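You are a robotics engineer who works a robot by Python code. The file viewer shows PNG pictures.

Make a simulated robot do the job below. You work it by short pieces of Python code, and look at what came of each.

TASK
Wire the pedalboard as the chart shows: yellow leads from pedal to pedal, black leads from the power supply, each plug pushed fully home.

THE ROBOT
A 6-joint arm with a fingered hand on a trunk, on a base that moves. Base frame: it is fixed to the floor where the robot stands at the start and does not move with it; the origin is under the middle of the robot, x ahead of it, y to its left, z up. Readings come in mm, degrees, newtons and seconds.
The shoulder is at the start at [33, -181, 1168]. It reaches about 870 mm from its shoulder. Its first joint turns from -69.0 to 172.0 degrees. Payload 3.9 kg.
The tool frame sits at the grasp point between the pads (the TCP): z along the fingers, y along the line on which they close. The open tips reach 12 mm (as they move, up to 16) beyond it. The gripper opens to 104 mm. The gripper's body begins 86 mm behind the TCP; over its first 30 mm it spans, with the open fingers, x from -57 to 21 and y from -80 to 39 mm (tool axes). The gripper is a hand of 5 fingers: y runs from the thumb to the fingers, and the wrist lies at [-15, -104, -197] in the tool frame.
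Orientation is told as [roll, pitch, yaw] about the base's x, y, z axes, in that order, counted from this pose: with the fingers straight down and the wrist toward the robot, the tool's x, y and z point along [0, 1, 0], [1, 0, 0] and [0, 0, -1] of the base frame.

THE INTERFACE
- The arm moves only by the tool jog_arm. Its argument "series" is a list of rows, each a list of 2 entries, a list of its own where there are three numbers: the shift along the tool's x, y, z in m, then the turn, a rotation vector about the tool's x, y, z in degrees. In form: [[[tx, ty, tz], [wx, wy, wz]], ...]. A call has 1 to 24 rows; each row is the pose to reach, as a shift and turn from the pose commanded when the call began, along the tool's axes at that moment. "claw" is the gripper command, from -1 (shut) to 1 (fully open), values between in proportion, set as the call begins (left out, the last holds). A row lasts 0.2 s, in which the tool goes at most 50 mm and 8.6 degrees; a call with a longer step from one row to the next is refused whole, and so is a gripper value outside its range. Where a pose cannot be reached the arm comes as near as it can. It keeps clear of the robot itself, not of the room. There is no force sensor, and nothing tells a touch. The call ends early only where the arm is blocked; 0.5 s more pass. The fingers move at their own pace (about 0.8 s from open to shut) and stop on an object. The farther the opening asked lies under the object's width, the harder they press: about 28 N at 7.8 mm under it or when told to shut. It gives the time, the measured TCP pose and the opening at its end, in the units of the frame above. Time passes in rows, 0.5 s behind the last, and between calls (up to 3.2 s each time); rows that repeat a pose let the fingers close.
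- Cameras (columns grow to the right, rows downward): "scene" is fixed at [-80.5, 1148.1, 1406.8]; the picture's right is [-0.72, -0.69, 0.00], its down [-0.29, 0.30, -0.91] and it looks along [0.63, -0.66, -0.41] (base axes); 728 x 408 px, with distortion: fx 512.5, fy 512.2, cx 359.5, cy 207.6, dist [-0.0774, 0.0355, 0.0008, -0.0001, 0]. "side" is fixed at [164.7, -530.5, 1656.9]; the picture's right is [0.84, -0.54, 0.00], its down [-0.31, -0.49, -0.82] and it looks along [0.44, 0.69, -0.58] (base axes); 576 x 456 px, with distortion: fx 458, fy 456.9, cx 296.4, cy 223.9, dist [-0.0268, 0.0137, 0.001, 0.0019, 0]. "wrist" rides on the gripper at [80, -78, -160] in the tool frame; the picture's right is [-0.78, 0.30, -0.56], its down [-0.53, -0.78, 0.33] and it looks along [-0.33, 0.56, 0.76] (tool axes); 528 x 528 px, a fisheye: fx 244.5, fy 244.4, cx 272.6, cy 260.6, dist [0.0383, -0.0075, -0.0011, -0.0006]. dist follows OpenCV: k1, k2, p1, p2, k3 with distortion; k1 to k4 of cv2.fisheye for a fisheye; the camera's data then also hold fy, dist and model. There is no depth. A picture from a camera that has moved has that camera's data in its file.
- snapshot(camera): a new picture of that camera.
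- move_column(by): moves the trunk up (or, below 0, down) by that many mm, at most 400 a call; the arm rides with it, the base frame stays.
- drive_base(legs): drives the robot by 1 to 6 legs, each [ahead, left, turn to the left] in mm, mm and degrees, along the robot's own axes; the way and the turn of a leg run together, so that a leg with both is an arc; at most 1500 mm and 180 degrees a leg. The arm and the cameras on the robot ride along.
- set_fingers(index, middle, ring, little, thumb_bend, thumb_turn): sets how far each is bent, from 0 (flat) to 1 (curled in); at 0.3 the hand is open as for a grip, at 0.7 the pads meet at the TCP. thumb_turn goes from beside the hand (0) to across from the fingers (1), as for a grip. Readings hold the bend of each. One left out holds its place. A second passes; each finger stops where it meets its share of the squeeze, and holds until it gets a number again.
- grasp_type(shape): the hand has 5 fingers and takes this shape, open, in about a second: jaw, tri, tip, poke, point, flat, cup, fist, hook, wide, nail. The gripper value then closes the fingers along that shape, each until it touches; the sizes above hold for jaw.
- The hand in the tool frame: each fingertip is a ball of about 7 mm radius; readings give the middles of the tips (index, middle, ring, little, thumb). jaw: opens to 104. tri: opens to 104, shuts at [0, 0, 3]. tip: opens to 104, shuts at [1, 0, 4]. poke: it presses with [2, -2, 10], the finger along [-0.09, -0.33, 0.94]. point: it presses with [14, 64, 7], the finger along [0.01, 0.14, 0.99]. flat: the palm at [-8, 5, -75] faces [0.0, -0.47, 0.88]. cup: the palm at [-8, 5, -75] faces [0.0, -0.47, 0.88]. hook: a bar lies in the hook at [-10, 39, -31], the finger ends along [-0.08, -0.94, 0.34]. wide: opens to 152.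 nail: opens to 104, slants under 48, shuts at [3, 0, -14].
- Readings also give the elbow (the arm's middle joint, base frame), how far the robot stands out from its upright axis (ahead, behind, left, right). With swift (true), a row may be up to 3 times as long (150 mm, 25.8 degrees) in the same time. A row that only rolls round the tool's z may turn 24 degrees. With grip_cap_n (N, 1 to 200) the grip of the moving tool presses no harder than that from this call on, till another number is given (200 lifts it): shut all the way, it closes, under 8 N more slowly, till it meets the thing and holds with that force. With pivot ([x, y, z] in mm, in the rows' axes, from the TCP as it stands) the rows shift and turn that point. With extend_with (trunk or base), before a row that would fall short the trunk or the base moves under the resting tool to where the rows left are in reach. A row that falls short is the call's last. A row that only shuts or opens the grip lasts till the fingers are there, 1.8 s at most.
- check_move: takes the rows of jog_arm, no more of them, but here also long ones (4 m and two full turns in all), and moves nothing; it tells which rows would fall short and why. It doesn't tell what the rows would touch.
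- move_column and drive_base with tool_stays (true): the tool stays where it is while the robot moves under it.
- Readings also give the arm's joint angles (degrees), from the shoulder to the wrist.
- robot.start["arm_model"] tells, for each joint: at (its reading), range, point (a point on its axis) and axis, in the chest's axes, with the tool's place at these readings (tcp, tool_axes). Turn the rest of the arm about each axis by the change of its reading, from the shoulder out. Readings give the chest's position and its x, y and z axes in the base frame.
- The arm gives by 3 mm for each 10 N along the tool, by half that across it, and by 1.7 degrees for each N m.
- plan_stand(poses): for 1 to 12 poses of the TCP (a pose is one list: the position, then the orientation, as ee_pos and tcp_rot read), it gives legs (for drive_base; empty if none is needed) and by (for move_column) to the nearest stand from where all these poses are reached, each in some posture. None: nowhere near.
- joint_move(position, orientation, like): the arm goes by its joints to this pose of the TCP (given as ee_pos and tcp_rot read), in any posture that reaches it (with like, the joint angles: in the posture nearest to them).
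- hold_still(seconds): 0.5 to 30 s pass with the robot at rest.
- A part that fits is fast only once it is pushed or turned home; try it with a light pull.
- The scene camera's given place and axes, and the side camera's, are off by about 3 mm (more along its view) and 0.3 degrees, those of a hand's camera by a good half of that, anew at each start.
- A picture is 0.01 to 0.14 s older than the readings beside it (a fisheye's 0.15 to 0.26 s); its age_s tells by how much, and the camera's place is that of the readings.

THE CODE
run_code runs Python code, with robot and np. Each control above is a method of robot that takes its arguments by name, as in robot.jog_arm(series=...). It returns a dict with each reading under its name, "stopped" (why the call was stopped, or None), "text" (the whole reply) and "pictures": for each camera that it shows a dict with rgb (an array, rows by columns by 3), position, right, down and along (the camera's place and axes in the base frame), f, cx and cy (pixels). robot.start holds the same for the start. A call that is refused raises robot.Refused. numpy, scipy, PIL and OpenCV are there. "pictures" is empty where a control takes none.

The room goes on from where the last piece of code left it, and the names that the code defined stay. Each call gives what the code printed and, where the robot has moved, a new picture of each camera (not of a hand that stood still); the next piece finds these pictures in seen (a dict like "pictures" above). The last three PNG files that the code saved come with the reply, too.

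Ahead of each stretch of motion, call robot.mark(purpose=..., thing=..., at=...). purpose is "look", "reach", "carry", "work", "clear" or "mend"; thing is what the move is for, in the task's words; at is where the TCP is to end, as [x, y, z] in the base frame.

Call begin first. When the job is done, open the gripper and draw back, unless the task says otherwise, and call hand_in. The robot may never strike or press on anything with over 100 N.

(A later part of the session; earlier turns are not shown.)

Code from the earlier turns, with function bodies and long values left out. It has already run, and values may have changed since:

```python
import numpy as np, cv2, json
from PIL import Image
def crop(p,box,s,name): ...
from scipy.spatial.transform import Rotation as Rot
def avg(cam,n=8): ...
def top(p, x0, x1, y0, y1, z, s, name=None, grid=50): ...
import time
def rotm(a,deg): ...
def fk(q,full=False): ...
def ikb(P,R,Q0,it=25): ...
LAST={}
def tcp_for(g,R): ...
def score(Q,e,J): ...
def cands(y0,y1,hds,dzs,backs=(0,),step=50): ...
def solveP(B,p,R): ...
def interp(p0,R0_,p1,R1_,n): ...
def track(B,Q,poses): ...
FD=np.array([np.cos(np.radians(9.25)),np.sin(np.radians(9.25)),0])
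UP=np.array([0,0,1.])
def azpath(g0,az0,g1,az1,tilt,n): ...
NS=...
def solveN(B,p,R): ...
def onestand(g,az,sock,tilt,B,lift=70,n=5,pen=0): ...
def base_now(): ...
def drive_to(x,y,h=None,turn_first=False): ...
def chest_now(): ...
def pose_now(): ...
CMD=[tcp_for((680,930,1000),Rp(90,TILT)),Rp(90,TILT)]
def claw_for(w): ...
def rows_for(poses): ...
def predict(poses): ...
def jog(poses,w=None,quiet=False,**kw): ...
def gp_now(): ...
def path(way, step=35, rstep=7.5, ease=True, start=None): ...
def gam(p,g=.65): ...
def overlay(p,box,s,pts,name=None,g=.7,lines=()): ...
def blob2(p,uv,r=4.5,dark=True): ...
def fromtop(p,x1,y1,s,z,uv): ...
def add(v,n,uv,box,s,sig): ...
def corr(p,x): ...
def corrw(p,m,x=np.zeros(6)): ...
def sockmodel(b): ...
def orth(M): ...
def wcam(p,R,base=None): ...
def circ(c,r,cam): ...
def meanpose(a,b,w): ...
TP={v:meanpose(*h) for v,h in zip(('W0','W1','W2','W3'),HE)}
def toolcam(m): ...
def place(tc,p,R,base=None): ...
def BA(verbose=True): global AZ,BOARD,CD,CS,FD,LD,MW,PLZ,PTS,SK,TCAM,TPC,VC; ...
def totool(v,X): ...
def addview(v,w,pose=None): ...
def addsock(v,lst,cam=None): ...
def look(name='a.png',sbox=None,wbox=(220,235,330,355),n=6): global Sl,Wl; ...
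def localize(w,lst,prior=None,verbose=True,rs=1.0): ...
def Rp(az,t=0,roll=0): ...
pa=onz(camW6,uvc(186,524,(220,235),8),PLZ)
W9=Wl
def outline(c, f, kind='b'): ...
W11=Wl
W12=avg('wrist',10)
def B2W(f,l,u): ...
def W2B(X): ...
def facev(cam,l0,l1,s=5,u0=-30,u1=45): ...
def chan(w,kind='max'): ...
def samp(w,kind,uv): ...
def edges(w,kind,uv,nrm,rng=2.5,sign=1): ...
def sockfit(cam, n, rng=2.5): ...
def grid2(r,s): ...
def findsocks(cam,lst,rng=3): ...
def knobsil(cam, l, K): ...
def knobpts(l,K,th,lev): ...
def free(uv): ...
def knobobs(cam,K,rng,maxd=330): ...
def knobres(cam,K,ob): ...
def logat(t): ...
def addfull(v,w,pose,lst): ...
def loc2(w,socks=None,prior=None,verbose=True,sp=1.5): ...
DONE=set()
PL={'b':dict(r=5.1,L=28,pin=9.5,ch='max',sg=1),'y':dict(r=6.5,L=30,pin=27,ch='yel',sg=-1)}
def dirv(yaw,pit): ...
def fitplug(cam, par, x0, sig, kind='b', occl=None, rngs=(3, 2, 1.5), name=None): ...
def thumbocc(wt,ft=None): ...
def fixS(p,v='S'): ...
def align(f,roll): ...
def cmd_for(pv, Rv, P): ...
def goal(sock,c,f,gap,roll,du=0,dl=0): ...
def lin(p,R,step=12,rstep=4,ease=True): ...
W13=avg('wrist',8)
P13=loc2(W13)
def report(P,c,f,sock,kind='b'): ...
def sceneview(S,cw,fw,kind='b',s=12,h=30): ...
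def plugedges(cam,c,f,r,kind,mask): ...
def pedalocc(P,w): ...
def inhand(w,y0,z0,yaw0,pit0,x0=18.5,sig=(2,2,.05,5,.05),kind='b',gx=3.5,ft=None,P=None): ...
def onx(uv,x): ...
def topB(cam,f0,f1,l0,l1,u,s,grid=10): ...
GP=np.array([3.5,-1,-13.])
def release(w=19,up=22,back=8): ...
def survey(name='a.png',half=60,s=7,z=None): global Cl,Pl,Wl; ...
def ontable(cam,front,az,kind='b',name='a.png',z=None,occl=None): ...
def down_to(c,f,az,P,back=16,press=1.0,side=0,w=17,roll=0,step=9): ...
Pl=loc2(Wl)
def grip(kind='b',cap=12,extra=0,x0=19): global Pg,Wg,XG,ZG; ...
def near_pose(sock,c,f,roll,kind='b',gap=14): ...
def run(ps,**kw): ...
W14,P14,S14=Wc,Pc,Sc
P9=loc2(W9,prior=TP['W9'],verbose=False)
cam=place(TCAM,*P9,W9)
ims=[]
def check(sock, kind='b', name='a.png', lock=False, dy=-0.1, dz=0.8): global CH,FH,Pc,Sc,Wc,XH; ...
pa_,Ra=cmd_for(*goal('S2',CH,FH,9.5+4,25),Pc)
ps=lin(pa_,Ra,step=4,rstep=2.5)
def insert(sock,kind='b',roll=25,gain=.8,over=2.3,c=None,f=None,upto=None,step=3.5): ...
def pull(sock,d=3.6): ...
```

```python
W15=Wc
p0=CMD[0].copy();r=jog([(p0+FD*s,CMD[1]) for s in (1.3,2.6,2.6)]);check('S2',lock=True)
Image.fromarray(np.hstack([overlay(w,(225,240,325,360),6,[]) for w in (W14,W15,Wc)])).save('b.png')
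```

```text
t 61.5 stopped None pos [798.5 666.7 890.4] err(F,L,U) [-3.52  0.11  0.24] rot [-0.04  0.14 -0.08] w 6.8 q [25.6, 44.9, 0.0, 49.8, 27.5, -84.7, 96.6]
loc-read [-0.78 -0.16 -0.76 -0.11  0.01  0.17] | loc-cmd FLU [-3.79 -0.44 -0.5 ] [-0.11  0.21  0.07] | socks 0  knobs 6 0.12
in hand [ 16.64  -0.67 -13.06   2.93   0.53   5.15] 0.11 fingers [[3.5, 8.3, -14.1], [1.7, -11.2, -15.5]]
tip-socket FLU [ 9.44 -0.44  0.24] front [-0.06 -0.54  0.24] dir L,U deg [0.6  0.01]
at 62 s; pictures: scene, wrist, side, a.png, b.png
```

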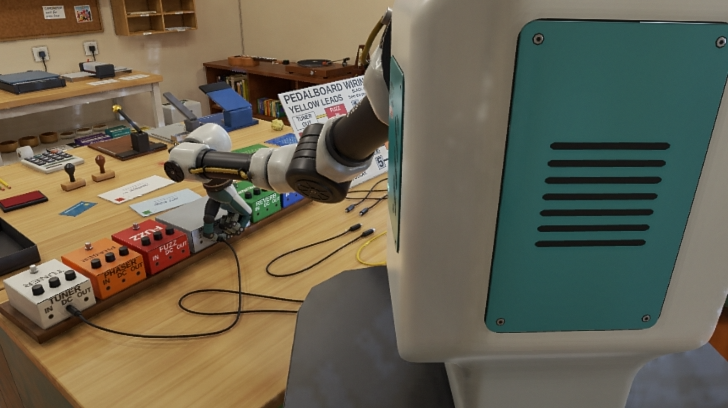

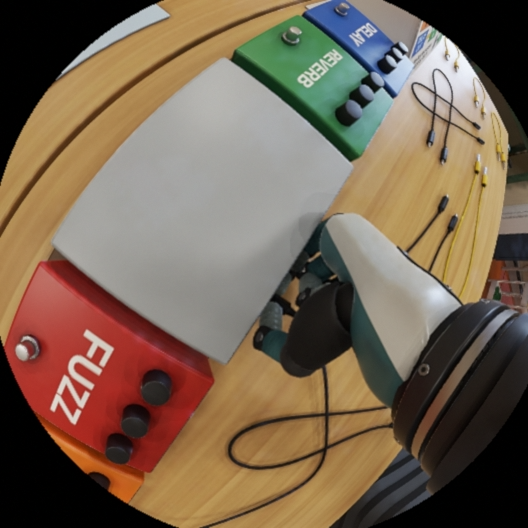

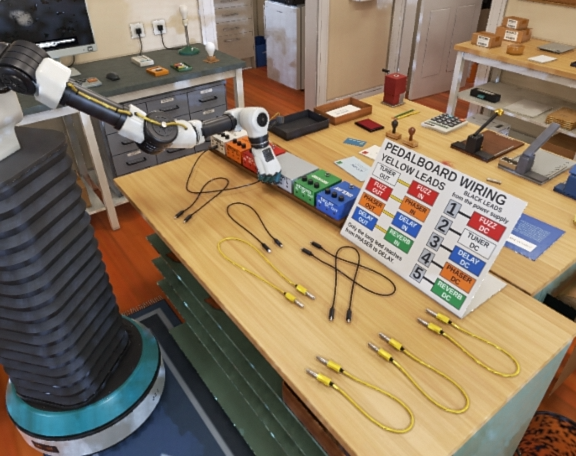

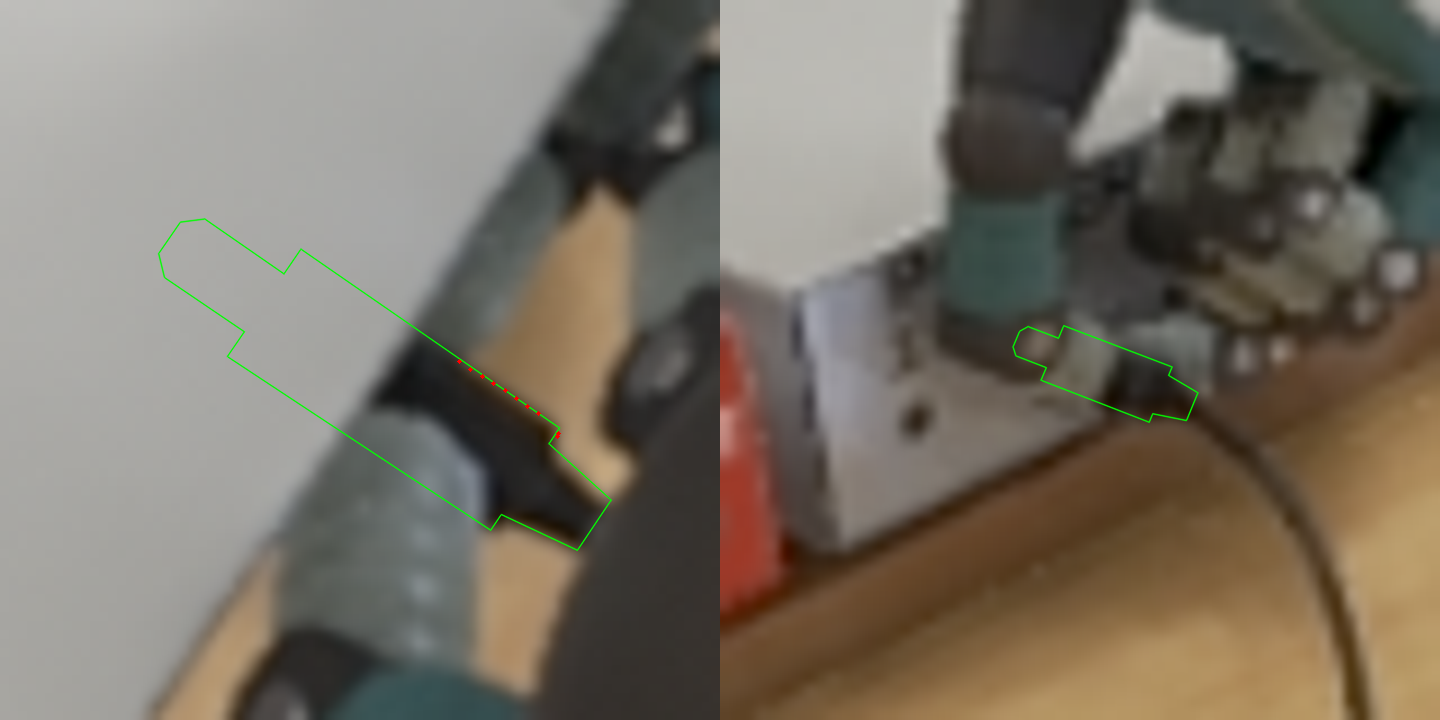

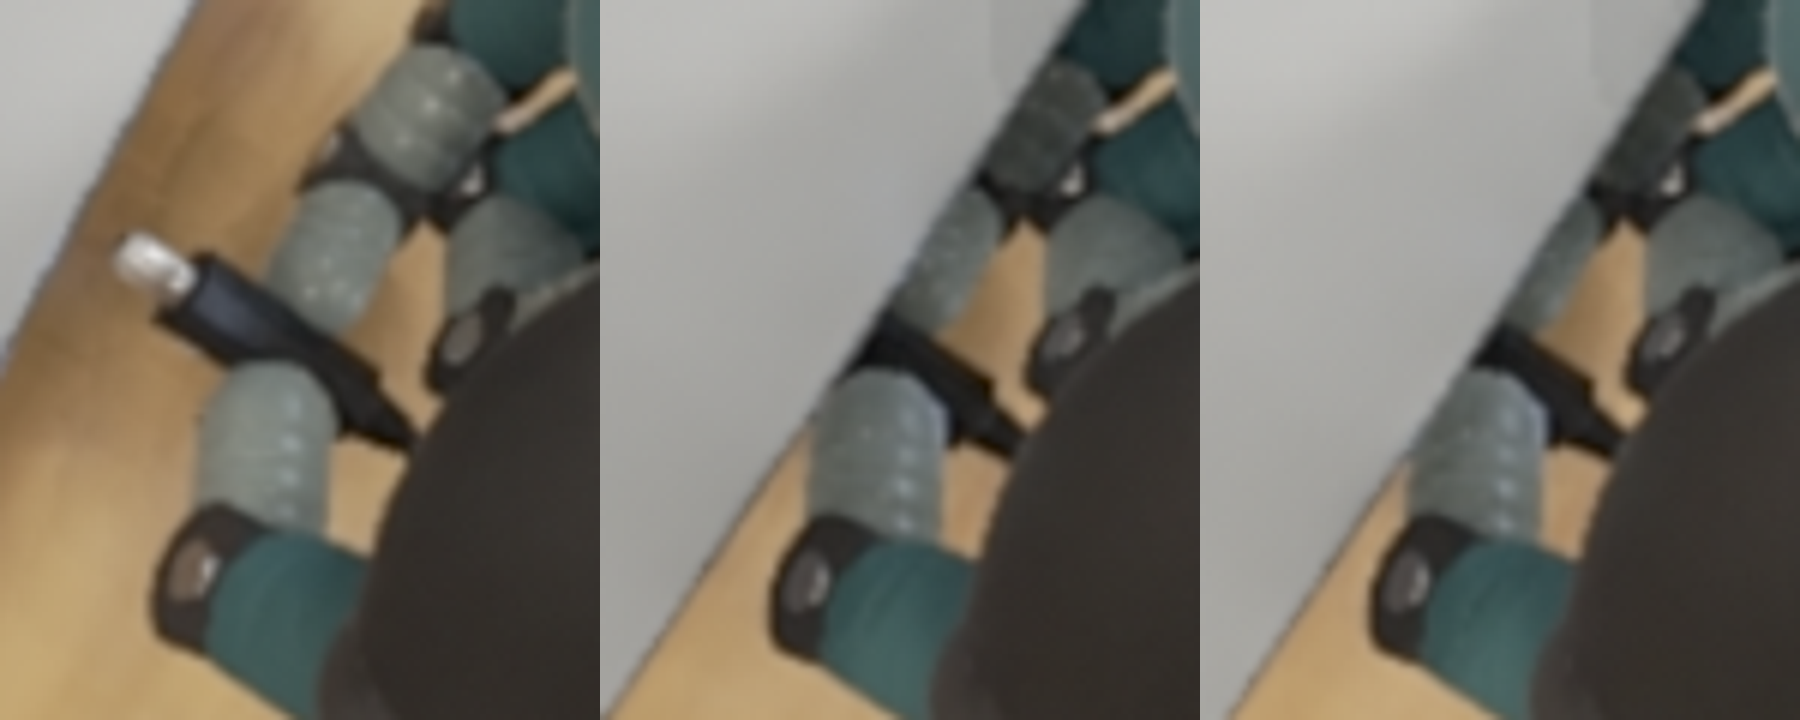

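```python
pull('S2',6);check('S2',lock=True)
```

```text
t 62.3 stopped None pos [795.6 666.  890.6] err(F,L,U) [-0.5  -0.11  0.44] rot [-0.02  0.06  0.08] w 6.8 q [23.6, 45.6, 0.0, 52.5, 28.7, -85.2, 97.7]
loc-read [ 0.86  0.59 -0.98 -0.2   0.01  0.07] | loc-cmd FLU [ 1.04 -0.27 -0.05] [-0.16  0.09  0.17] | socks 0  knobs 6 0.18
in hand [ 17.74  -0.85 -13.05   3.75   0.53   5.09] 0.09 fingers [[3.5, 8.3, -14.1], [3.2, -12.5, -14.4]]
tip-socket FLU [ 9.34 -0.32  0.68] front [-0.16 -0.32  0.72] dir L,U deg [-0.03 -0.23]
at 62 s; pictures: scene, wrist, side, a.png
```

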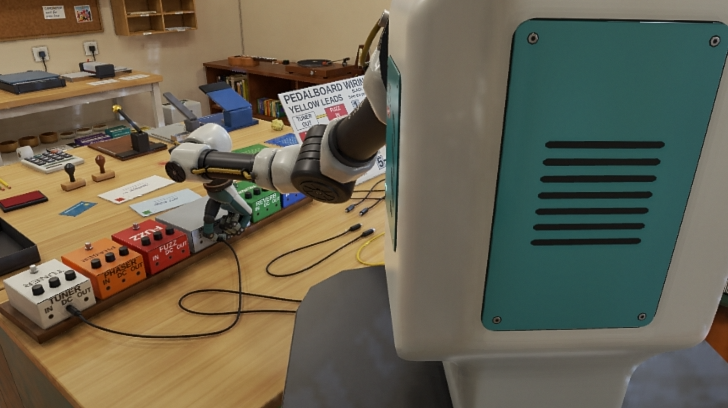

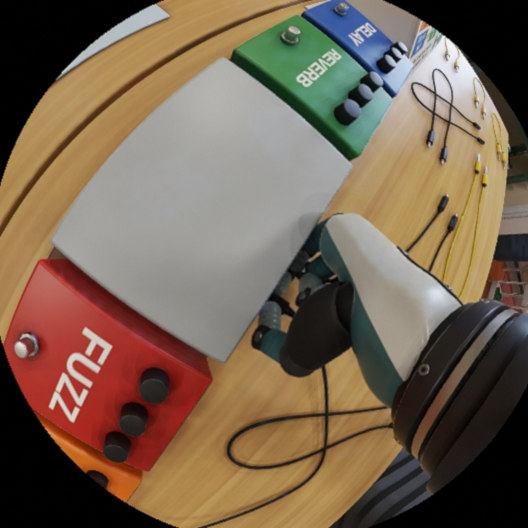

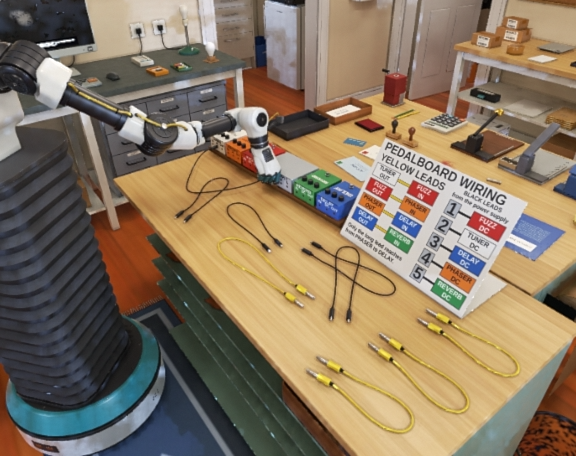

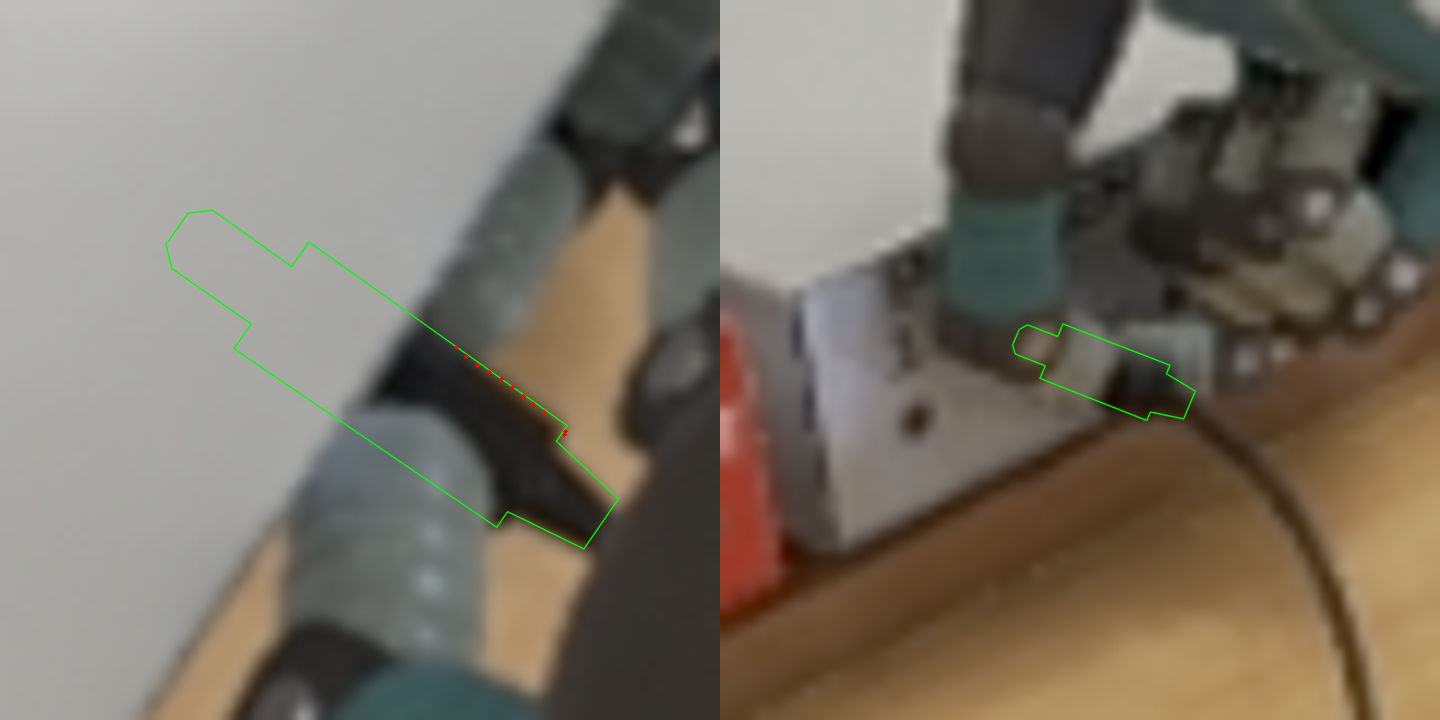

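```python
DONE.add('S2')
def carrypath(g,az,sock,roll,lift=70,n=14):
    g=np.array(g,float);X=SK[sock];out=[]
    for s in (0.5,1): R=Rp(az);out.append((tcp_for(g+UP*lift*s,R),R))
    for s in np.linspace(0,1,n+1)[1:]:
        R=Rp(az+(AZ-az)*s,0,roll*s);out.append((tcp_for((g+UP*lift)*(1-s)+(X-75*FD+UP*25)*s,R),R))
    for gg in (X-40*FD,X-10*FD): out.append((tcp_for(gg,R),R))
    return out
def onestand(g,az,sock,roll,B,n=3,lift=70):
    g=np.array(g,float);R=Rp(az);Q,s0=solveN(B,tcp_for(g,R),R);k=s0>3
    if not k.any(): return []
    B,Q,s0=B[k],Q[k],s0[k];Q1,s1=track(B,Q,carrypath(g,az,sock,roll,lift));s=np.minimum(s0,s1)
    return [(B[i],Q[i],Q1[i],s[i]) for i in np.argsort(-s)[:n]]
t0=time.time()
for g,az,sk,roll in (((490,666,867),200,'S1',-15),((507,630,867),200,'F_dc',10),((507,630,867),200,'S3',25),((490,666,867),200,'D_dc',25),((673,373,867),270,'D_dc',25),((633,373,867),270,'S3',25)):
    B=cands(300,1150,(15,30,45,60,75),(170,),(0,60,120),50)
    for b,q,q1,s in onestand(g,az,sk,roll,B,2): print(sk,az,b.round(0),q.round(0),q1.round(0),round(s))
print(time.time()-t0)
Dn=fixS(avg('side',6),'D');a=top(Dn,420,900,-50,1050,PLZ-2,1.5,'a.png')
```

```text
S1 200 [ 97. 300.  45. 170.] [ 29. -14.   0.  66.  20. -76. -62.] [  58.   -9.    0.   20.  -33. -118.  142.] -99
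S1 200 [ 37. 300.  45. 170.] [ 39.  -8.   0.  52.  27. -73. -65.] [  56.   -7.    0.   25.  -37. -105.  133.] -99
F_dc 200 [118. 750.  30. 170.] [-19.  45.   0. 113.  76. -72. -71.] [ 55.   0.   0.  20. -25. -85. 115.] 10
F_dc 200 [ 37. 300.  30. 170.] [ 54. -17.   0.  22.  27. -64. -77.] [  61.  -18.    0.   22.  -23. -104.  141.] -99
S3 200 [ 88. 400.  75. 170.] [-24.  46.   0. 112.  57. -47. -26.] [ 40.  39.   0.  34.  20. -88. 125.] 12
S3 200 [131. 600.  30. 170.] [ -3.   8.   0. 111.  44. -96. -70.] [ 54.   4.   0.  28.  -9. -84. 109.] 11
D_dc 200 [ 88. 400.  60. 170.] [  4.  13.   0. 101.  40. -78. -47.] [ 29.  44.   0.  44.  27. -87. 111.] 17
D_dc 200 [148. 400.  60. 170.] [ -1.   3.   0. 108.  31. -81. -47.] [  6.  50.   0.  74.  41. -92. 129.] 16
D_dc 270 [157. 300.  60. 170.] [  11.   37.    0.   79.   68. -112. -120.] [ 24.  35.   0.  64.  23. -98. 125.] 1
D_dc 270 [157. 300.  30. 170.] [  52.   -1.    0.   25.   18. -108. -148.] [ 59.  -0.   0.  20. -11. -82. 113.] -99
S3 270 [157. 300.  60. 170.] [   4.   37.    0.   90.   71. -110. -113.] [ 62.  11.   0.  13.  -3. -81. 130.] -99
S3 270 [ 37. 300.  75. 170.] [   0.   57.    0.   62.   89.  -99. -131.] [-101.  149.    0.   25.  180.  -61.  114.] -99
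5.741884469985962
at 62 s; pictures: a.png
```

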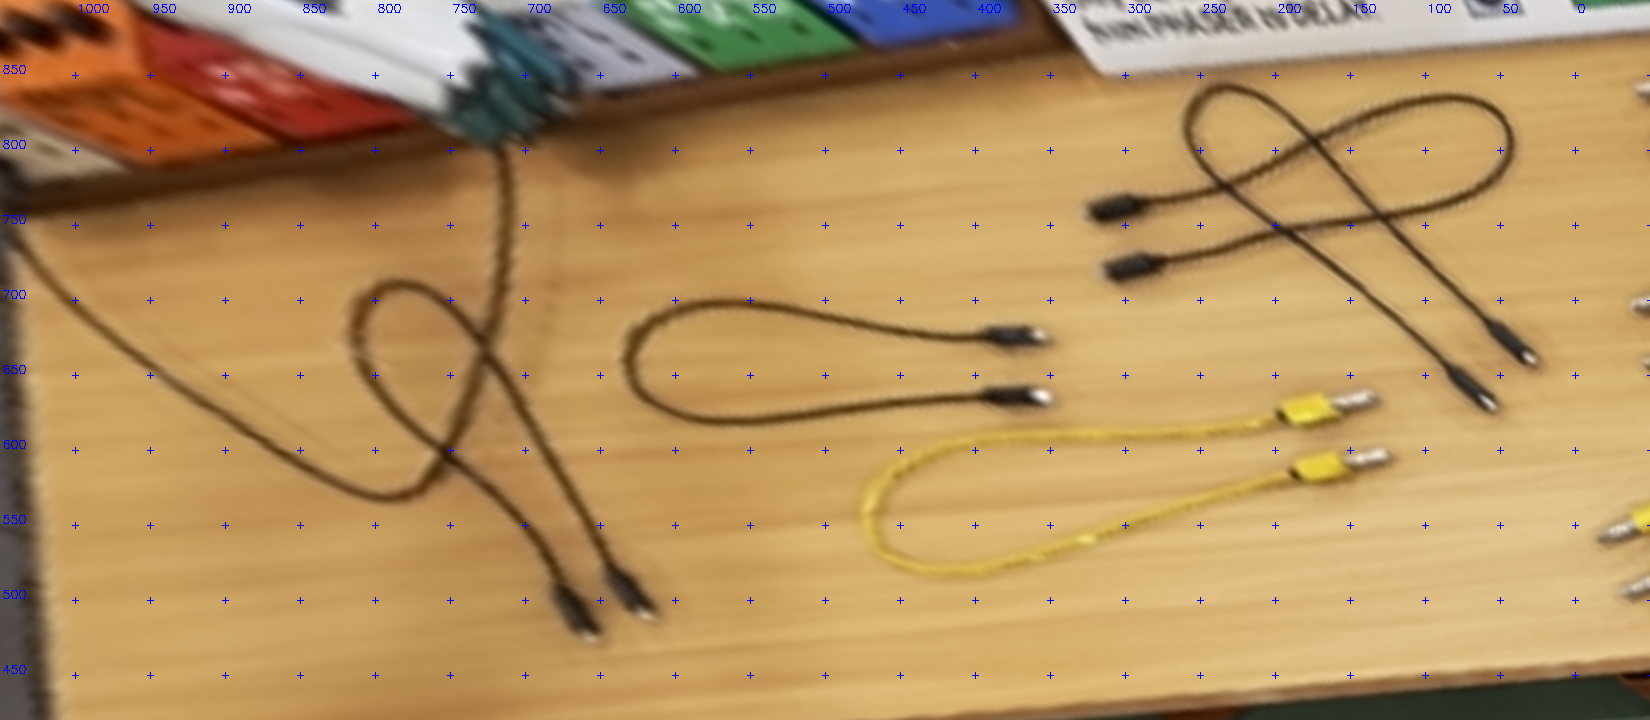

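```python
def pickscore(g,az,B):
    g=np.array(g,float);R=Rp(az);Q,s0=solveN(B,tcp_for(g,R),R);Q1,s1=track(B,Q,[(tcp_for(g+UP*h,R),R) for h in (35,70)]);return Q,np.minimum(s0,s1)
def insscore(sock,roll,B,kind='b',tilt=0):
    R=Rp(AZ,tilt,roll);X=SK[sock];Q,s0=solveN(B,tcp_for(X-10*FD,R),R);Q1,s1=track(B,Q,[(tcp_for(X-40*FD,R),R),(tcp_for(X-70*FD+UP*20,R),R)]);return Q,np.minimum(s0,s1)
def multi(tasks,B,n=4):
    S=[];QQ=[]
    for t in tasks:
        Q,s=pickscore(t[0],t[1],B) if not isinstance(t[0],str) else insscore(t[0],t[1],B);S.append(s);QQ.append(Q)
    S=np.array(S);m=S.min(0)
    for i in np.argsort(-m)[:n]: print(B[i].round(0),S[:,i].round(0),[q[i].round(0).astype(int).tolist() for q in QQ])
B=cands(650,1000,(15,22,30,38,45),(170,),(-10,20,50),25)
multi([((490,666,867),205),('S1',-14)],B);print()
multi([((490,666,867),205),('S1',-14),((507,630,867),210),('F_dc',10)],B)
```

```text
[123. 800.  30. 170.] [12. 12.] [[-23, 48, 0, 115, 79, -71, -75], [49, 6, 0, 18, -45, -86, 117]]
[130. 725.  38. 170.] [12.  8.] [[-26, 43, 0, 120, 71, -68, -65], [48, 7, 0, 21, -41, -92, 120]]
[134. 675.  45. 170.] [10.  4.] [[-29, 41, 0, 123, 66, -63, -57], [47, 9, 0, 24, -37, -96, 123]]
[110. 950.  22. 170.] [4. 2.] [[-21, 60, 0, 99, 96, -74, -97], [55, 11, 0, 5, -47, -71, 114]]

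[123. 800.  30. 170.] [12. 12.  7. 10.] [[-23, 48, 0, 115, 79, -71, -75], [49, 6, 0, 18, -45, -86, 117], [-23, 54, 0, 110, 87, -71, -84], [45, 5, 0, 40, -22, -92, 108]]
[110. 950.  22. 170.] [ 4.  2. 11. 15.] [[-21, 60, 0, 99, 96, -74, -97], [55, 11, 0, 5, -47, -71, 114], [-15, 59, 0, 90, 96, -82, -106], [45, 11, 0, 37, -19, -85, 97]]
[125. 775.  30. 170.] [17.  0. 15. 10.] [[-20, 41, 0, 116, 73, -77, -73], [57, 4, 0, 3, -46, -82, 124], [-19, 48, 0, 111, 81, -76, -81], [47, 2, 0, 35, -24, -91, 111]]
[136. 650.  45. 170.] [10.  0.  9.  4.] [[-24, 34, 0, 123, 61, -71, -57], [57, 7, 0, 4, -39, -90, 130], [-27, 46, 0, 120, 72, -64, -63], [47, 6, 0, 36, -18, -96, 121]]
at 62 s; pictures: none, as the robot has not moved
```

```python
Dn=fixS(avg('side',6),'D');Cw=place(TCAM,*Pc,Wc)
cB2,fB2,azB2=ontable(Dn,(494,620),212,name=None,occl=lambda uv:np.zeros(len(uv),bool))
cB1,fB1,azB1=ontable(Dn,(478,659),208,name=None,occl=lambda uv:np.zeros(len(uv),bool))
B=cands(700,900,(22,26,30,34,38),(170,),(0,20),25)
for roll in (10,20):
    multi([(cB1-16*fB1,azB1),(cB2-16*fB2,azB2),('F_dc',roll)],B,3);print()
B=cands(850,1050,(22,30,38),(170,),(0,),25);multi([('S1',-17)],B)
```

```text
on table [493.76 619.97 215.33   5.75] 0.06
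on table [478.79 656.08 210.51   5.7 ] 0.03
[104. 900.  22. 170.] [20. 21. 16.] [[-12, 49, 0, 101, 85, -86, -94], [-8, 50, 0, 94, 86, -91, -103], [51, 6, 0, 27, -23, -82, 102]]
[107. 875.  22. 170.] [23. 23. 15.] [[-10, 45, 0, 103, 81, -88, -91], [-8, 47, 0, 97, 83, -92, -99], [53, 4, 0, 24, -24, -82, 104]]
[111. 825.  26. 170.] [22. 21. 13.] [[-14, 43, 0, 109, 78, -84, -84], [-12, 47, 0, 103, 83, -86, -92], [51, 3, 0, 28, -24, -86, 108]]

[111. 825.  22. 170.] [21. 19. 14.] [[-7, 35, 0, 106, 72, -94, -86], [-5, 39, 0, 101, 76, -96, -94], [54, 2, 0, 26, -15, -82, 103]]
[104. 900.  22. 170.] [20. 21. 14.] [[-12, 49, 0, 101, 85, -86, -94], [-8, 50, 0, 94, 86, -91, -103], [50, 9, 0, 33, -11, -84, 97]]
[109. 850.  22. 170.] [24. 21. 14.] [[-9, 40, 0, 105, 77, -91, -88], [-6, 44, 0, 99, 80, -94, -96], [52, 4, 0, 29, -14, -84, 101]]

[  93. 1025.   38.  170.] [20.] [[29, 33, 0, 34, -24, -78, 106]]
[  96. 1000.   38.  170.] [19.] [[29, 31, 0, 37, -26, -81, 107]]
[  91. 1050.   38.  170.] [18.] [[30, 35, 0, 31, -23, -75, 106]]
[ 98. 975.  38. 170.] [17.] [[30, 29, 0, 38, -27, -83, 107]]
at 62 s; pictures: none, as the robot has not moved
```

```python
def swing(st,az0,roll0,g1,az1,roll1=0,bump=0,n=8,via=None):
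    g0=st[0];g1=np.array(g1,float);out=[]
    for s in np.linspace(0,1,n+1)[1:]:
        g=g0*(1-s)+g1*s if via is None else g0*(1-s)**2+2*s*(1-s)*np.array(via)+g1*s*s
        out.append((g+UP*bump*np.sin(np.pi*s),Rp(az0+(az1-az0)*s,0,roll0+(roll1-roll0)*s)))
    return out
def predrive(g,az,stand):
    # where the pinch has to be now, so that the drive to this stand brings it to g
    b=base_now();dh=0 if abs(stand[2]-b[2])<2 else stand[2]-b[2];Rz=rotm(UP,-dh)
    return np.r_[b[:2],0]+Rz@(np.array(g,float)-np.r_[stand[:2],0]),az-dh
def go_stand(stand,**kw):
    b0=base_now();p0,R0_=pose_now();r=drive_to(*stand,**kw);p1,R1=pose_now();b1=base_now()
    Rz=rotm(UP,b1[2]-b0[2]);CMD[1]=orth(Rz@CMD[1]+R1);CMD[0]=(np.r_[b1[:2],0]+Rz@(CMD[0]-np.r_[b0[:2],0])+2*p1)/3;print('cmd-read',CMD[0]-p1);return r
stand=np.array([106,885,23.]);gB2=cB2-16*fB2
gp_,azp=predrive(gB2+UP*65,azB2,stand);print(gp_,azp)
ps,st=release()
ps+=path([(st[0]-FD*25+UP*14,Rp(14,0,20))]+swing((st[0]-FD*25+UP*14,0),14,20,gp_,azp,0,bump=15),step=30,rstep=8.3,start=st);print(len(ps),predict(ps))
```

```text
[535.26 762.82 931.98] 236.82857066738933
34 (array([-17.,  68.,   0., 106., 102., -80., -94.]), np.float64(-99.0))
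at 62 s; pictures: none, as the robot has not moved
```

```python
def model():
    cp,cR=chest_now();q=np.array(LAST['joint angles']);pn,Rn=pose_now();p,R=fk(q)
    dp=p-cR.T@(pn-cp);dR=R@(cR.T@Rn).T
    toc=lambda p,R:(cR.T@(p-cp)+dp,dR@cR.T@R);tow=lambda p,R:(cp+cR@(p-dp),cR@dR.T@R);return q,toc,tow
def qtrack(poses,q=None):
    q0,toc,tow=model();Q=(q0 if q is None else np.array(q,float))[None];out=[]
    for p,R in poses:
        a,b=toc(p,R);Q,e,J,pts=ikb(a[None],b[None],Q,15);out.append((Q[0].copy(),score(Q,e,J)[0]))
    return out
def qsolve(g,R):
    q0,toc,tow=model();a,b=toc(g-R@GP,R);S=np.array(NS,float);Q,e,J,pts=ikb(np.tile(a,(len(S),1)),np.tile(b,(len(S),1,1)),S,40);Q=(Q+180)%360-180
    s=score(Q,e,J);s[Q[:,5]>0]=-99;s[Q[:,1]>88]-=50;i=s.argmax();return Q[i],s[i]
def jway(q0,q1,n=10,zmin=None,lift=0,blend=1.):
    # waypoints of the pinch along a joint-space blend (blend=0: straight line)
    _,toc,tow=model();out=[];ends=[tow(*fk(q)) for q in (q0,q1)];ge=[p+R@GP for p,R in ends]
    for s in np.linspace(0,1,n+1)[1:]:
        p,R=tow(*fk(q0+(q1-q0)*s));g=p+R@GP;gl=ge[0]*(1-s)+ge[1]*s;g=gl+(g-gl)*blend
        g[2]=max(g[2],gl[2]+lift*np.sin(np.pi*s));out.append((g,R))
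    return out
def desc(way):
    for g,R in way: print('  ',g.round(0),'FLU',W2B(g).round(0),'az',round(np.degrees(np.arctan2(R[1,0],R[0,0]))%360),'lean',round(np.degrees(np.arccos(-R[2,2]))),'xz',round(R[2,0],2))
ps,st=release();g1=st[0]-FD*22+UP*14;R1=Rp(14,0,20);ps+=path([(g1,R1)],start=st,ease=False,step=25)
q0=qtrack(ps)[-1][0];q1,s1=qsolve(gp_,Rp(azp));print(q0,q1,s1)
for bl in (1,.5):
    way=jway(q0,q1,8,lift=10,blend=bl);way[-1]=(gp_,Rp(azp));desc(way);pp=ps+path(way,step=35,rstep=8.3,start=(g1,R1));print(len(pp),predict(pp))
```

```text
[ 11.61  51.63   0.    71.25  33.51 -94.21 105.54] [-16.66  68.13   0.   105.8  101.88 -80.13 -94.04] 19.976739642087907
   [743. 674. 941.] FLU [-70.  50.  40.] az 42 lean 27 xz -0.08
   [711. 690. 944.] FLU [-99.  71.  42.] az 71 lean 35 xz -0.07
   [680. 700. 945.] FLU [-128.   87.   44.] az 99 lean 39 xz 0.01
   [650. 708. 945.] FLU [-156.   99.   44.] az 127 lean 39 xz 0.14
   [622. 715. 944.] FLU [-182.  111.   42.] az 156 lean 35 xz 0.24
   [596. 726. 941.] FLU [-207.  126.   39.] az 185 lean 27 xz 0.27
   [568. 742. 937.] FLU [-232.  146.   35.] az 213 lean 15 xz 0.19
   [535. 763. 932.] FLU [-261.  172.   30.] az 237 lean 0 xz 0.0
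36 (array([-17.,  68.,   0., 106., 102., -80., -94.]), np.float64(19.2))
   [742. 670. 941.] FLU [-71.  47.  40.] az 42 lean 27 xz -0.08
   [712. 685. 944.] FLU [-99.  66.  42.] az 71 lean 35 xz -0.07
   [681. 697. 945.] FLU [-127.   83.   44.] az 99 lean 39 xz 0.01
   [652. 707. 945.] FLU [-155.   99.   44.] az 127 lean 39 xz 0.14
   [623. 718. 944.] FLU [-181.  114.   42.] az 156 lean 35 xz 0.24
   [595. 731. 941.] FLU [-207.  130.   39.] az 185 lean 27 xz 0.27
   [566. 745. 937.] FLU [-233.  150.   35.] az 213 lean 15 xz 0.19
   [535. 763. 932.] FLU [-261.  172.   30.] az 237 lean 0 xz 0.0
36 (array([-17.,  68.,   0., 106., 102., -80., -94.]), np.float64(19.5))
at 62 s; pictures: none, as the robot has not moved
```

```python
robot.mark(purpose='clear',thing='plug in power supply 2',at=[float(v) for v in ps[-1][0]])
r=jog(pp[:24],w=19,quiet=True)
robot.mark(purpose='reach',thing='plug of the second black lead',at=[float(v) for v in gB2+UP*52])
r=run(pp[24:]);go_stand(stand);print(gp_now())
survey();crop(gam(Wl,.8),(0,0,528,528),2,'b.png')
```

```text
12 (array([-17.,  68.,   0., 106., 102., -80., -94.]), np.float64(19.3))
t 71.4 stopped None pos [535.4 766.  920.9] err(F,L,U) [-0.98 -0.14  1.92] rot [0.14 0.03 0.07] w 19.3 q [-17.3, 69.2, 0.0, 106.4, 102.9, -79.1, -93.9]
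{'time': 73.7, 'stopped': None, 'ee_pos': [504.2, 631.0, 920.5], 'tcp_rot': [0.0, -0.1, 124.8], 'width': 19.3, 'joint angles': [-17.6, 69.5, 0.0, 106.5, 103.2, -78.7, -93.9], 'robot x, y, heading': [108.1, 888.2, 23.0]}
cmd-read [ 2.36  1.41 -0.51]
[504.28 629.57 932.99]
loc-read [0. 0. 0. 0. 0. 0.] | loc-cmd FLU [-1.85 -0.88  1.38] [-0.02 -0.03 -0.25] | socks 0  knobs 0
at 74 s; pictures: scene, wrist, side, a.png, b.png
```

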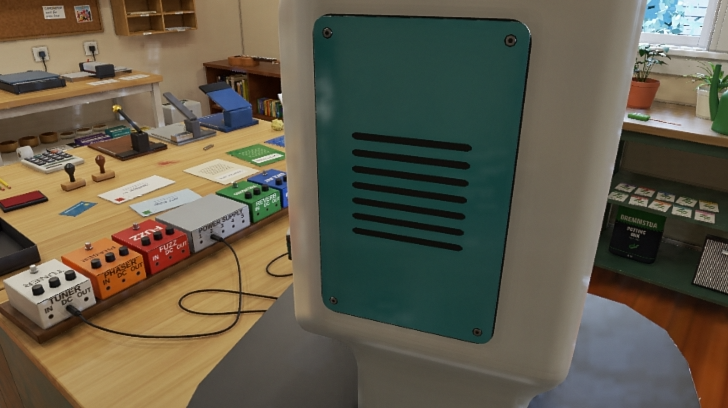

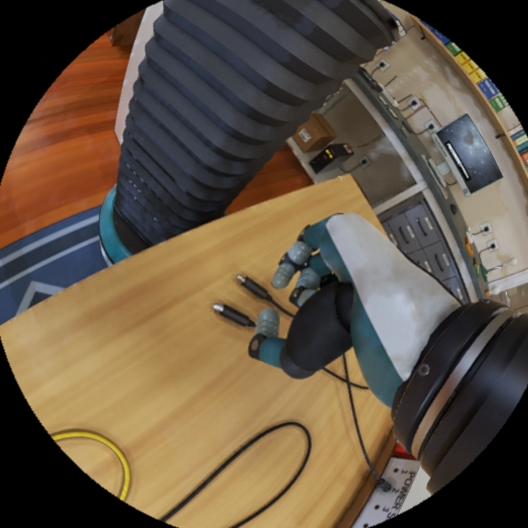

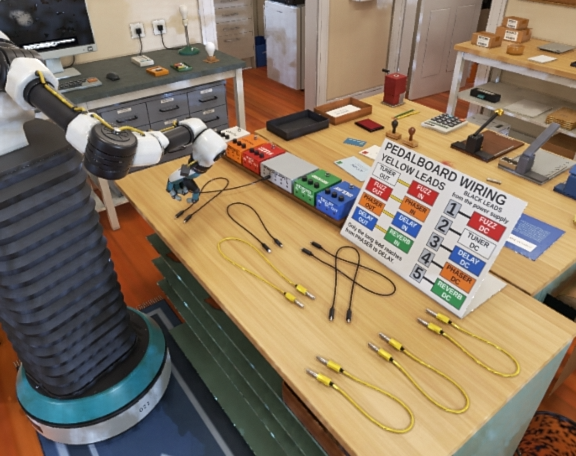

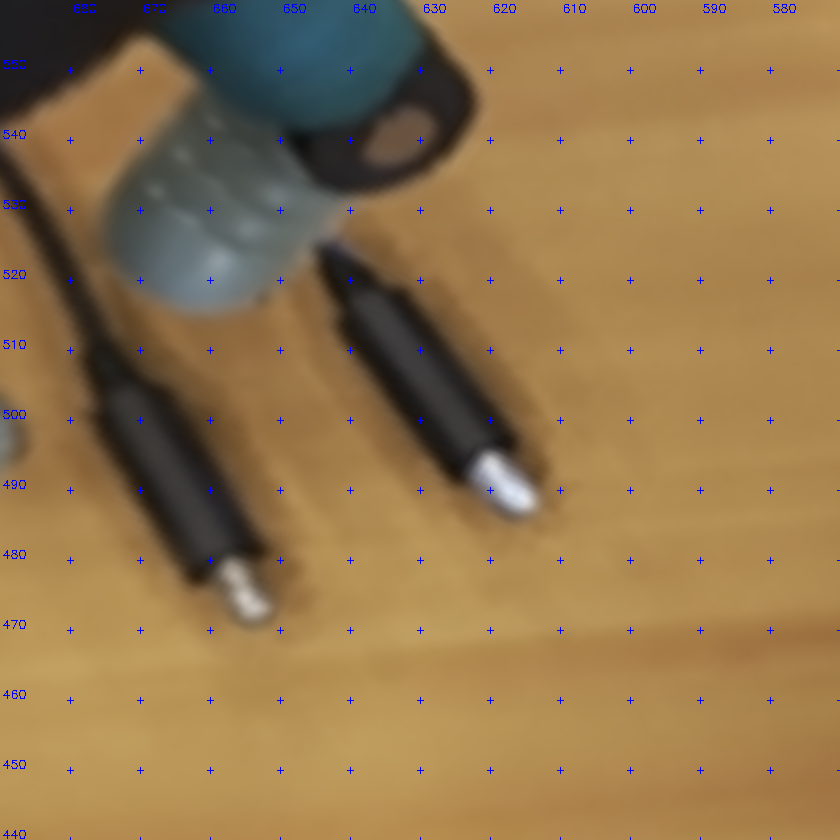

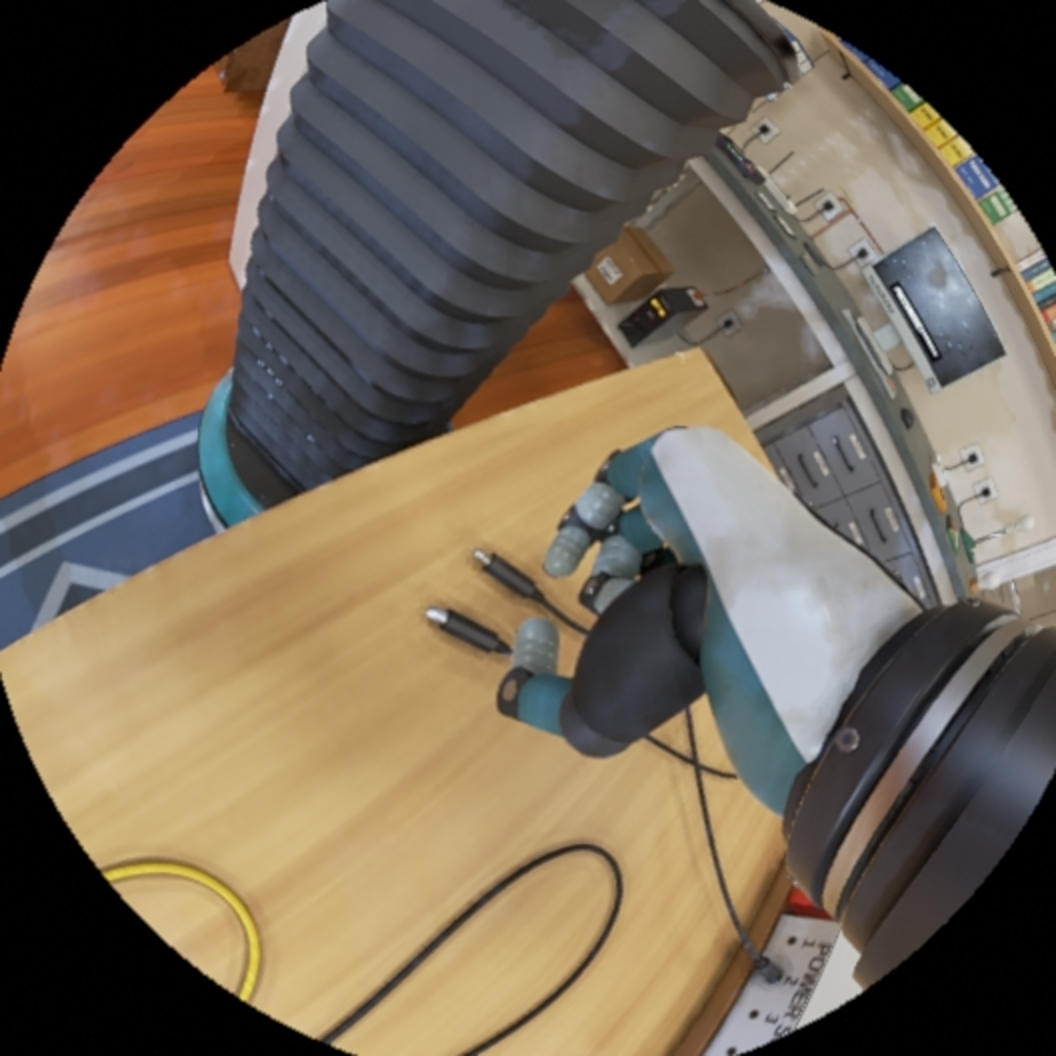

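```python
c,f,az=ontable(Cl,(494,621.5),216,name='b.png')
ps=down_to(c,f,az,Pl,press=1.0,back=16.5);robot.mark(purpose='reach',thing='plug of the second black lead',at=[float(v) for v in ps[-1][0]])
r=run(ps,w=16);Wd=avg('wrist',4);xd,cd,fd,im,e=inhand(Wd,-1,-13,0,0,x0=20,sig=(3,3,.05,8,.05));print('before closing',xd,pose_now()[0])
assert abs(xd[1]+1)<2.5 and abs(xd[0]-20)<3
cg,fg=grip()
```

```text
on table [494.12 620.63 217.04   5.51] 0.07
8 (array([  -7.,   49.,    0.,   95.,   85.,  -93., -101.]), np.float64(22.0))
t 75.5 stopped None pos [510.3 634.7 852.4] err(F,L,U) [-0.85  0.2   0.18] rot [ 0.18  0.37 -0.29] w 16.2 q [-8.0, 49.8, 0.0, 95.2, 85.9, -92.6, -100.8]
before closing [ 21.29  -0.89 -13.    -0.22  -0.     5.57] [510.3 634.7 852.4]
t 77.2 stopped None pos [510.6 634.7 852.2] err(F,L,U) [-0.55  0.15 -0.02] rot [ 0.1   0.31 -0.29] w 7.0 q [-7.9, 49.7, 0.0, 95.1, 85.7, -92.6, -100.8]
[[4.4, 8.8, -14.2], [2.8, -12.3, -16.4]]
loc-read [0. 0. 0. 0. 0. 0.] | loc-cmd FLU [-0.19 -0.09  0.95] [ 0.05  0.32 -0.26] | socks 0  knobs 0 
in hand [ 19.98  -1.35 -13.81  -3.91   0.     5.67] 0.07
at 77 s; pictures: scene, wrist, side, b.png, a.png
```

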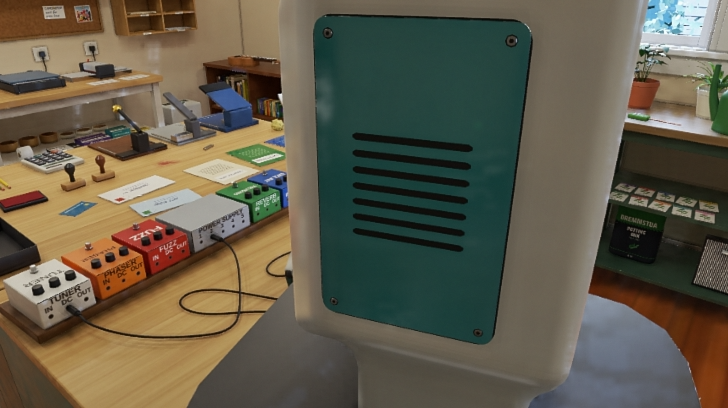

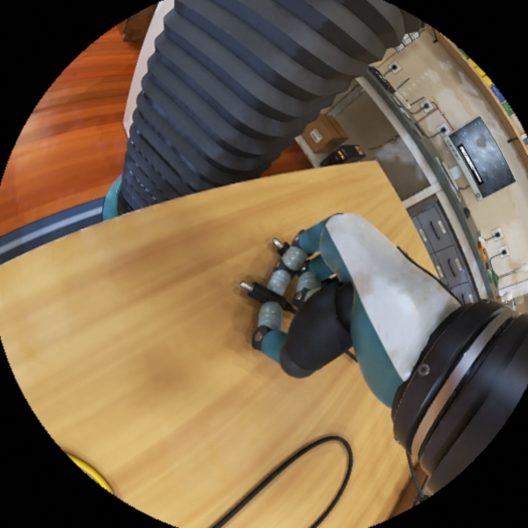

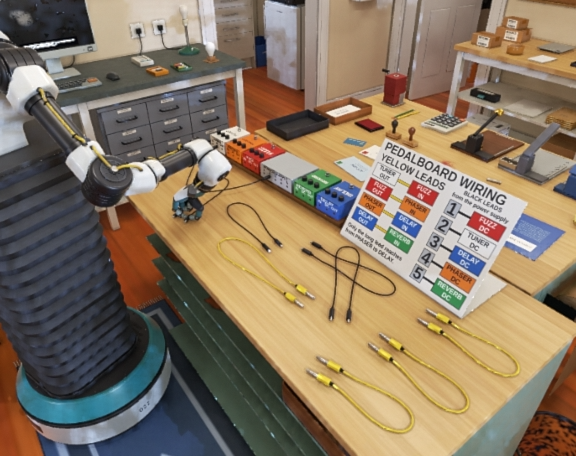

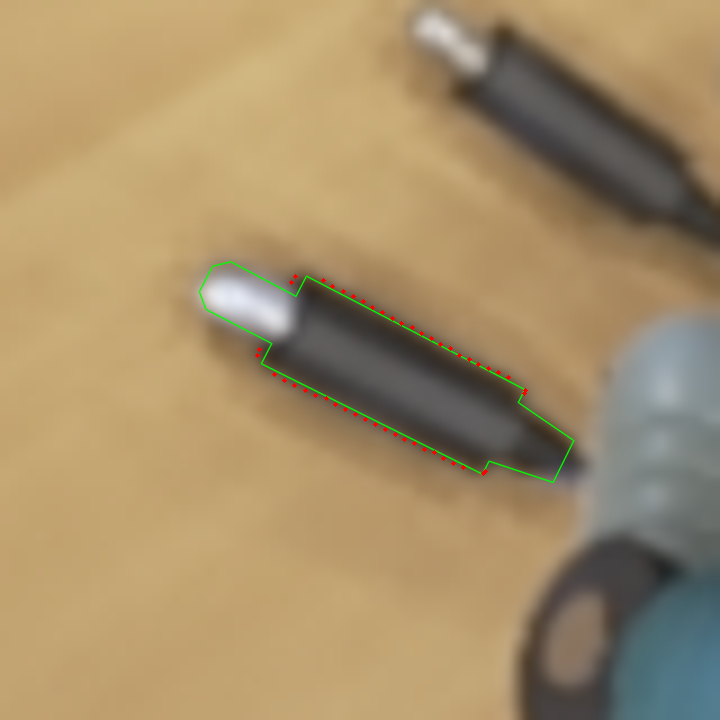

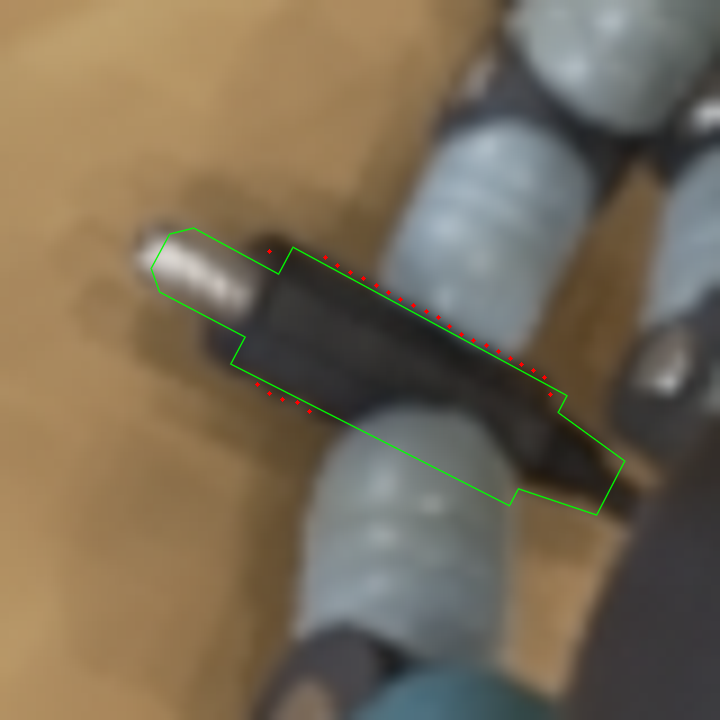

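```python
XG,cg,fg,im,e=inhand(Wg,-1.5,ZG,-3,0,x0=22.3);print(XG)
def carry_plan(sock,roll,kind='b',lift=45,blend=.6,gate=(45,18),gap=14,step=30,first=True,n=8,up0=22):
    g0=gp_now();R=CMD[1];gn,Rn_=near_pose(sock,cg,fg,roll,kind,gap)
    g1=g0+UP*up0 if first else g0;ps=path([(g1,R)],step=8,ease=False) if first else []
    gg=gn-FD*gate[0]+UP*gate[1];q0=qtrack(ps)[-1][0] if first else model()[0];q1,s1=qsolve(gg,Rn_)
    way=jway(q0,q1,n,lift=lift,blend=blend);way[-1]=(gg,Rn_);way.append((gn,Rn_));desc(way)
    ps+=path(way,step=step,rstep=8.3,start=(g1,R))
    print(len(ps),predict(ps),'home',qtrack([(ps[-1][0]+FD*(PL[kind]['pin']+gap+5),Rn_)],qtrack(ps)[-1][0]));return ps
ps=carry_plan('F_dc',10,lift=60)
```

```text
[ 21.89  -1.34 -13.81  -4.22  -0.     5.68]
   [533. 631. 914.] FLU [-284.   42.   12.] az 193 lean 15 xz 0.19
   [555. 637. 938.] FLU [-261.   45.   36.] az 165 lean 28 xz 0.26
   [578. 651. 954.] FLU [-237.   54.   53.] az 136 lean 36 xz 0.21
   [602. 669. 963.] FLU [-210.   69.   61.] az 109 lean 41 xz 0.08
   [628. 691. 962.] FLU [-180.   86.   61.] az 82 lean 40 xz -0.07
   [657. 713. 953.] FLU [-149.  103.   52.] az 56 lean 33 xz -0.18
   [685. 735. 938.] FLU [-117.  121.   36.] az 29 lean 23 xz -0.17
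   [712. 757. 919.] FLU [-87. 138.  17.] az 5 lean 10 xz -0.01
   [757. 764. 901.] FLU [-42. 138.  -1.] az 5 lean 10 xz -0.01
33 (array([ 43.,   6.,   0.,  44., -22., -94., 103.]), np.float64(-1.6)) home [(array([ 53.43,   5.7 ,   0.  ,  24.  , -23.  , -85.08, 106.37]), np.float64(14.072278754804623))]
at 77 s; pictures: none, as the robot has not moved
```

```python
for q,s in qtrack(ps)[2::2]: print(q.round(0),round(s))
```

```text
[-10.  54.   0.  99.  90. -91. -98.] 24
[ -9.  55.   0. 101.  87. -90. -85.] 25
[ -6.  54.   0. 102.  81. -92. -67.] 23
[ -3.  52.   0. 102.  76. -94. -49.] 21
[  1.  49.   0. 102.  69. -99. -33.] 16
[   5.   46.    0.  102.   62. -103.  -18.] 12
[   9.   41.    0.  100.   54. -108.   -4.] 7
[  13.   37.    0.   98.   45. -112.    9.] 3
[  17.   32.    0.   96.   35. -115.   20.] 0
[  20.   27.    0.   92.   24. -117.   32.] -2
[  23.   22.    0.   89.   14. -116.   43.] -1
[  26.   18.    0.   84.    4. -115.   56.] 0
[  28.   13.    0.   79.   -6. -112.   69.] 3
[  30.    9.    0.   73.  -15. -108.   85.] 7
[  33.    5.    0.   64.  -22. -104.  100.] 11
[ 43.   6.   0.  44. -22. -94. 103.] 21
at 77 s; pictures: none, as the robot has not moved
```

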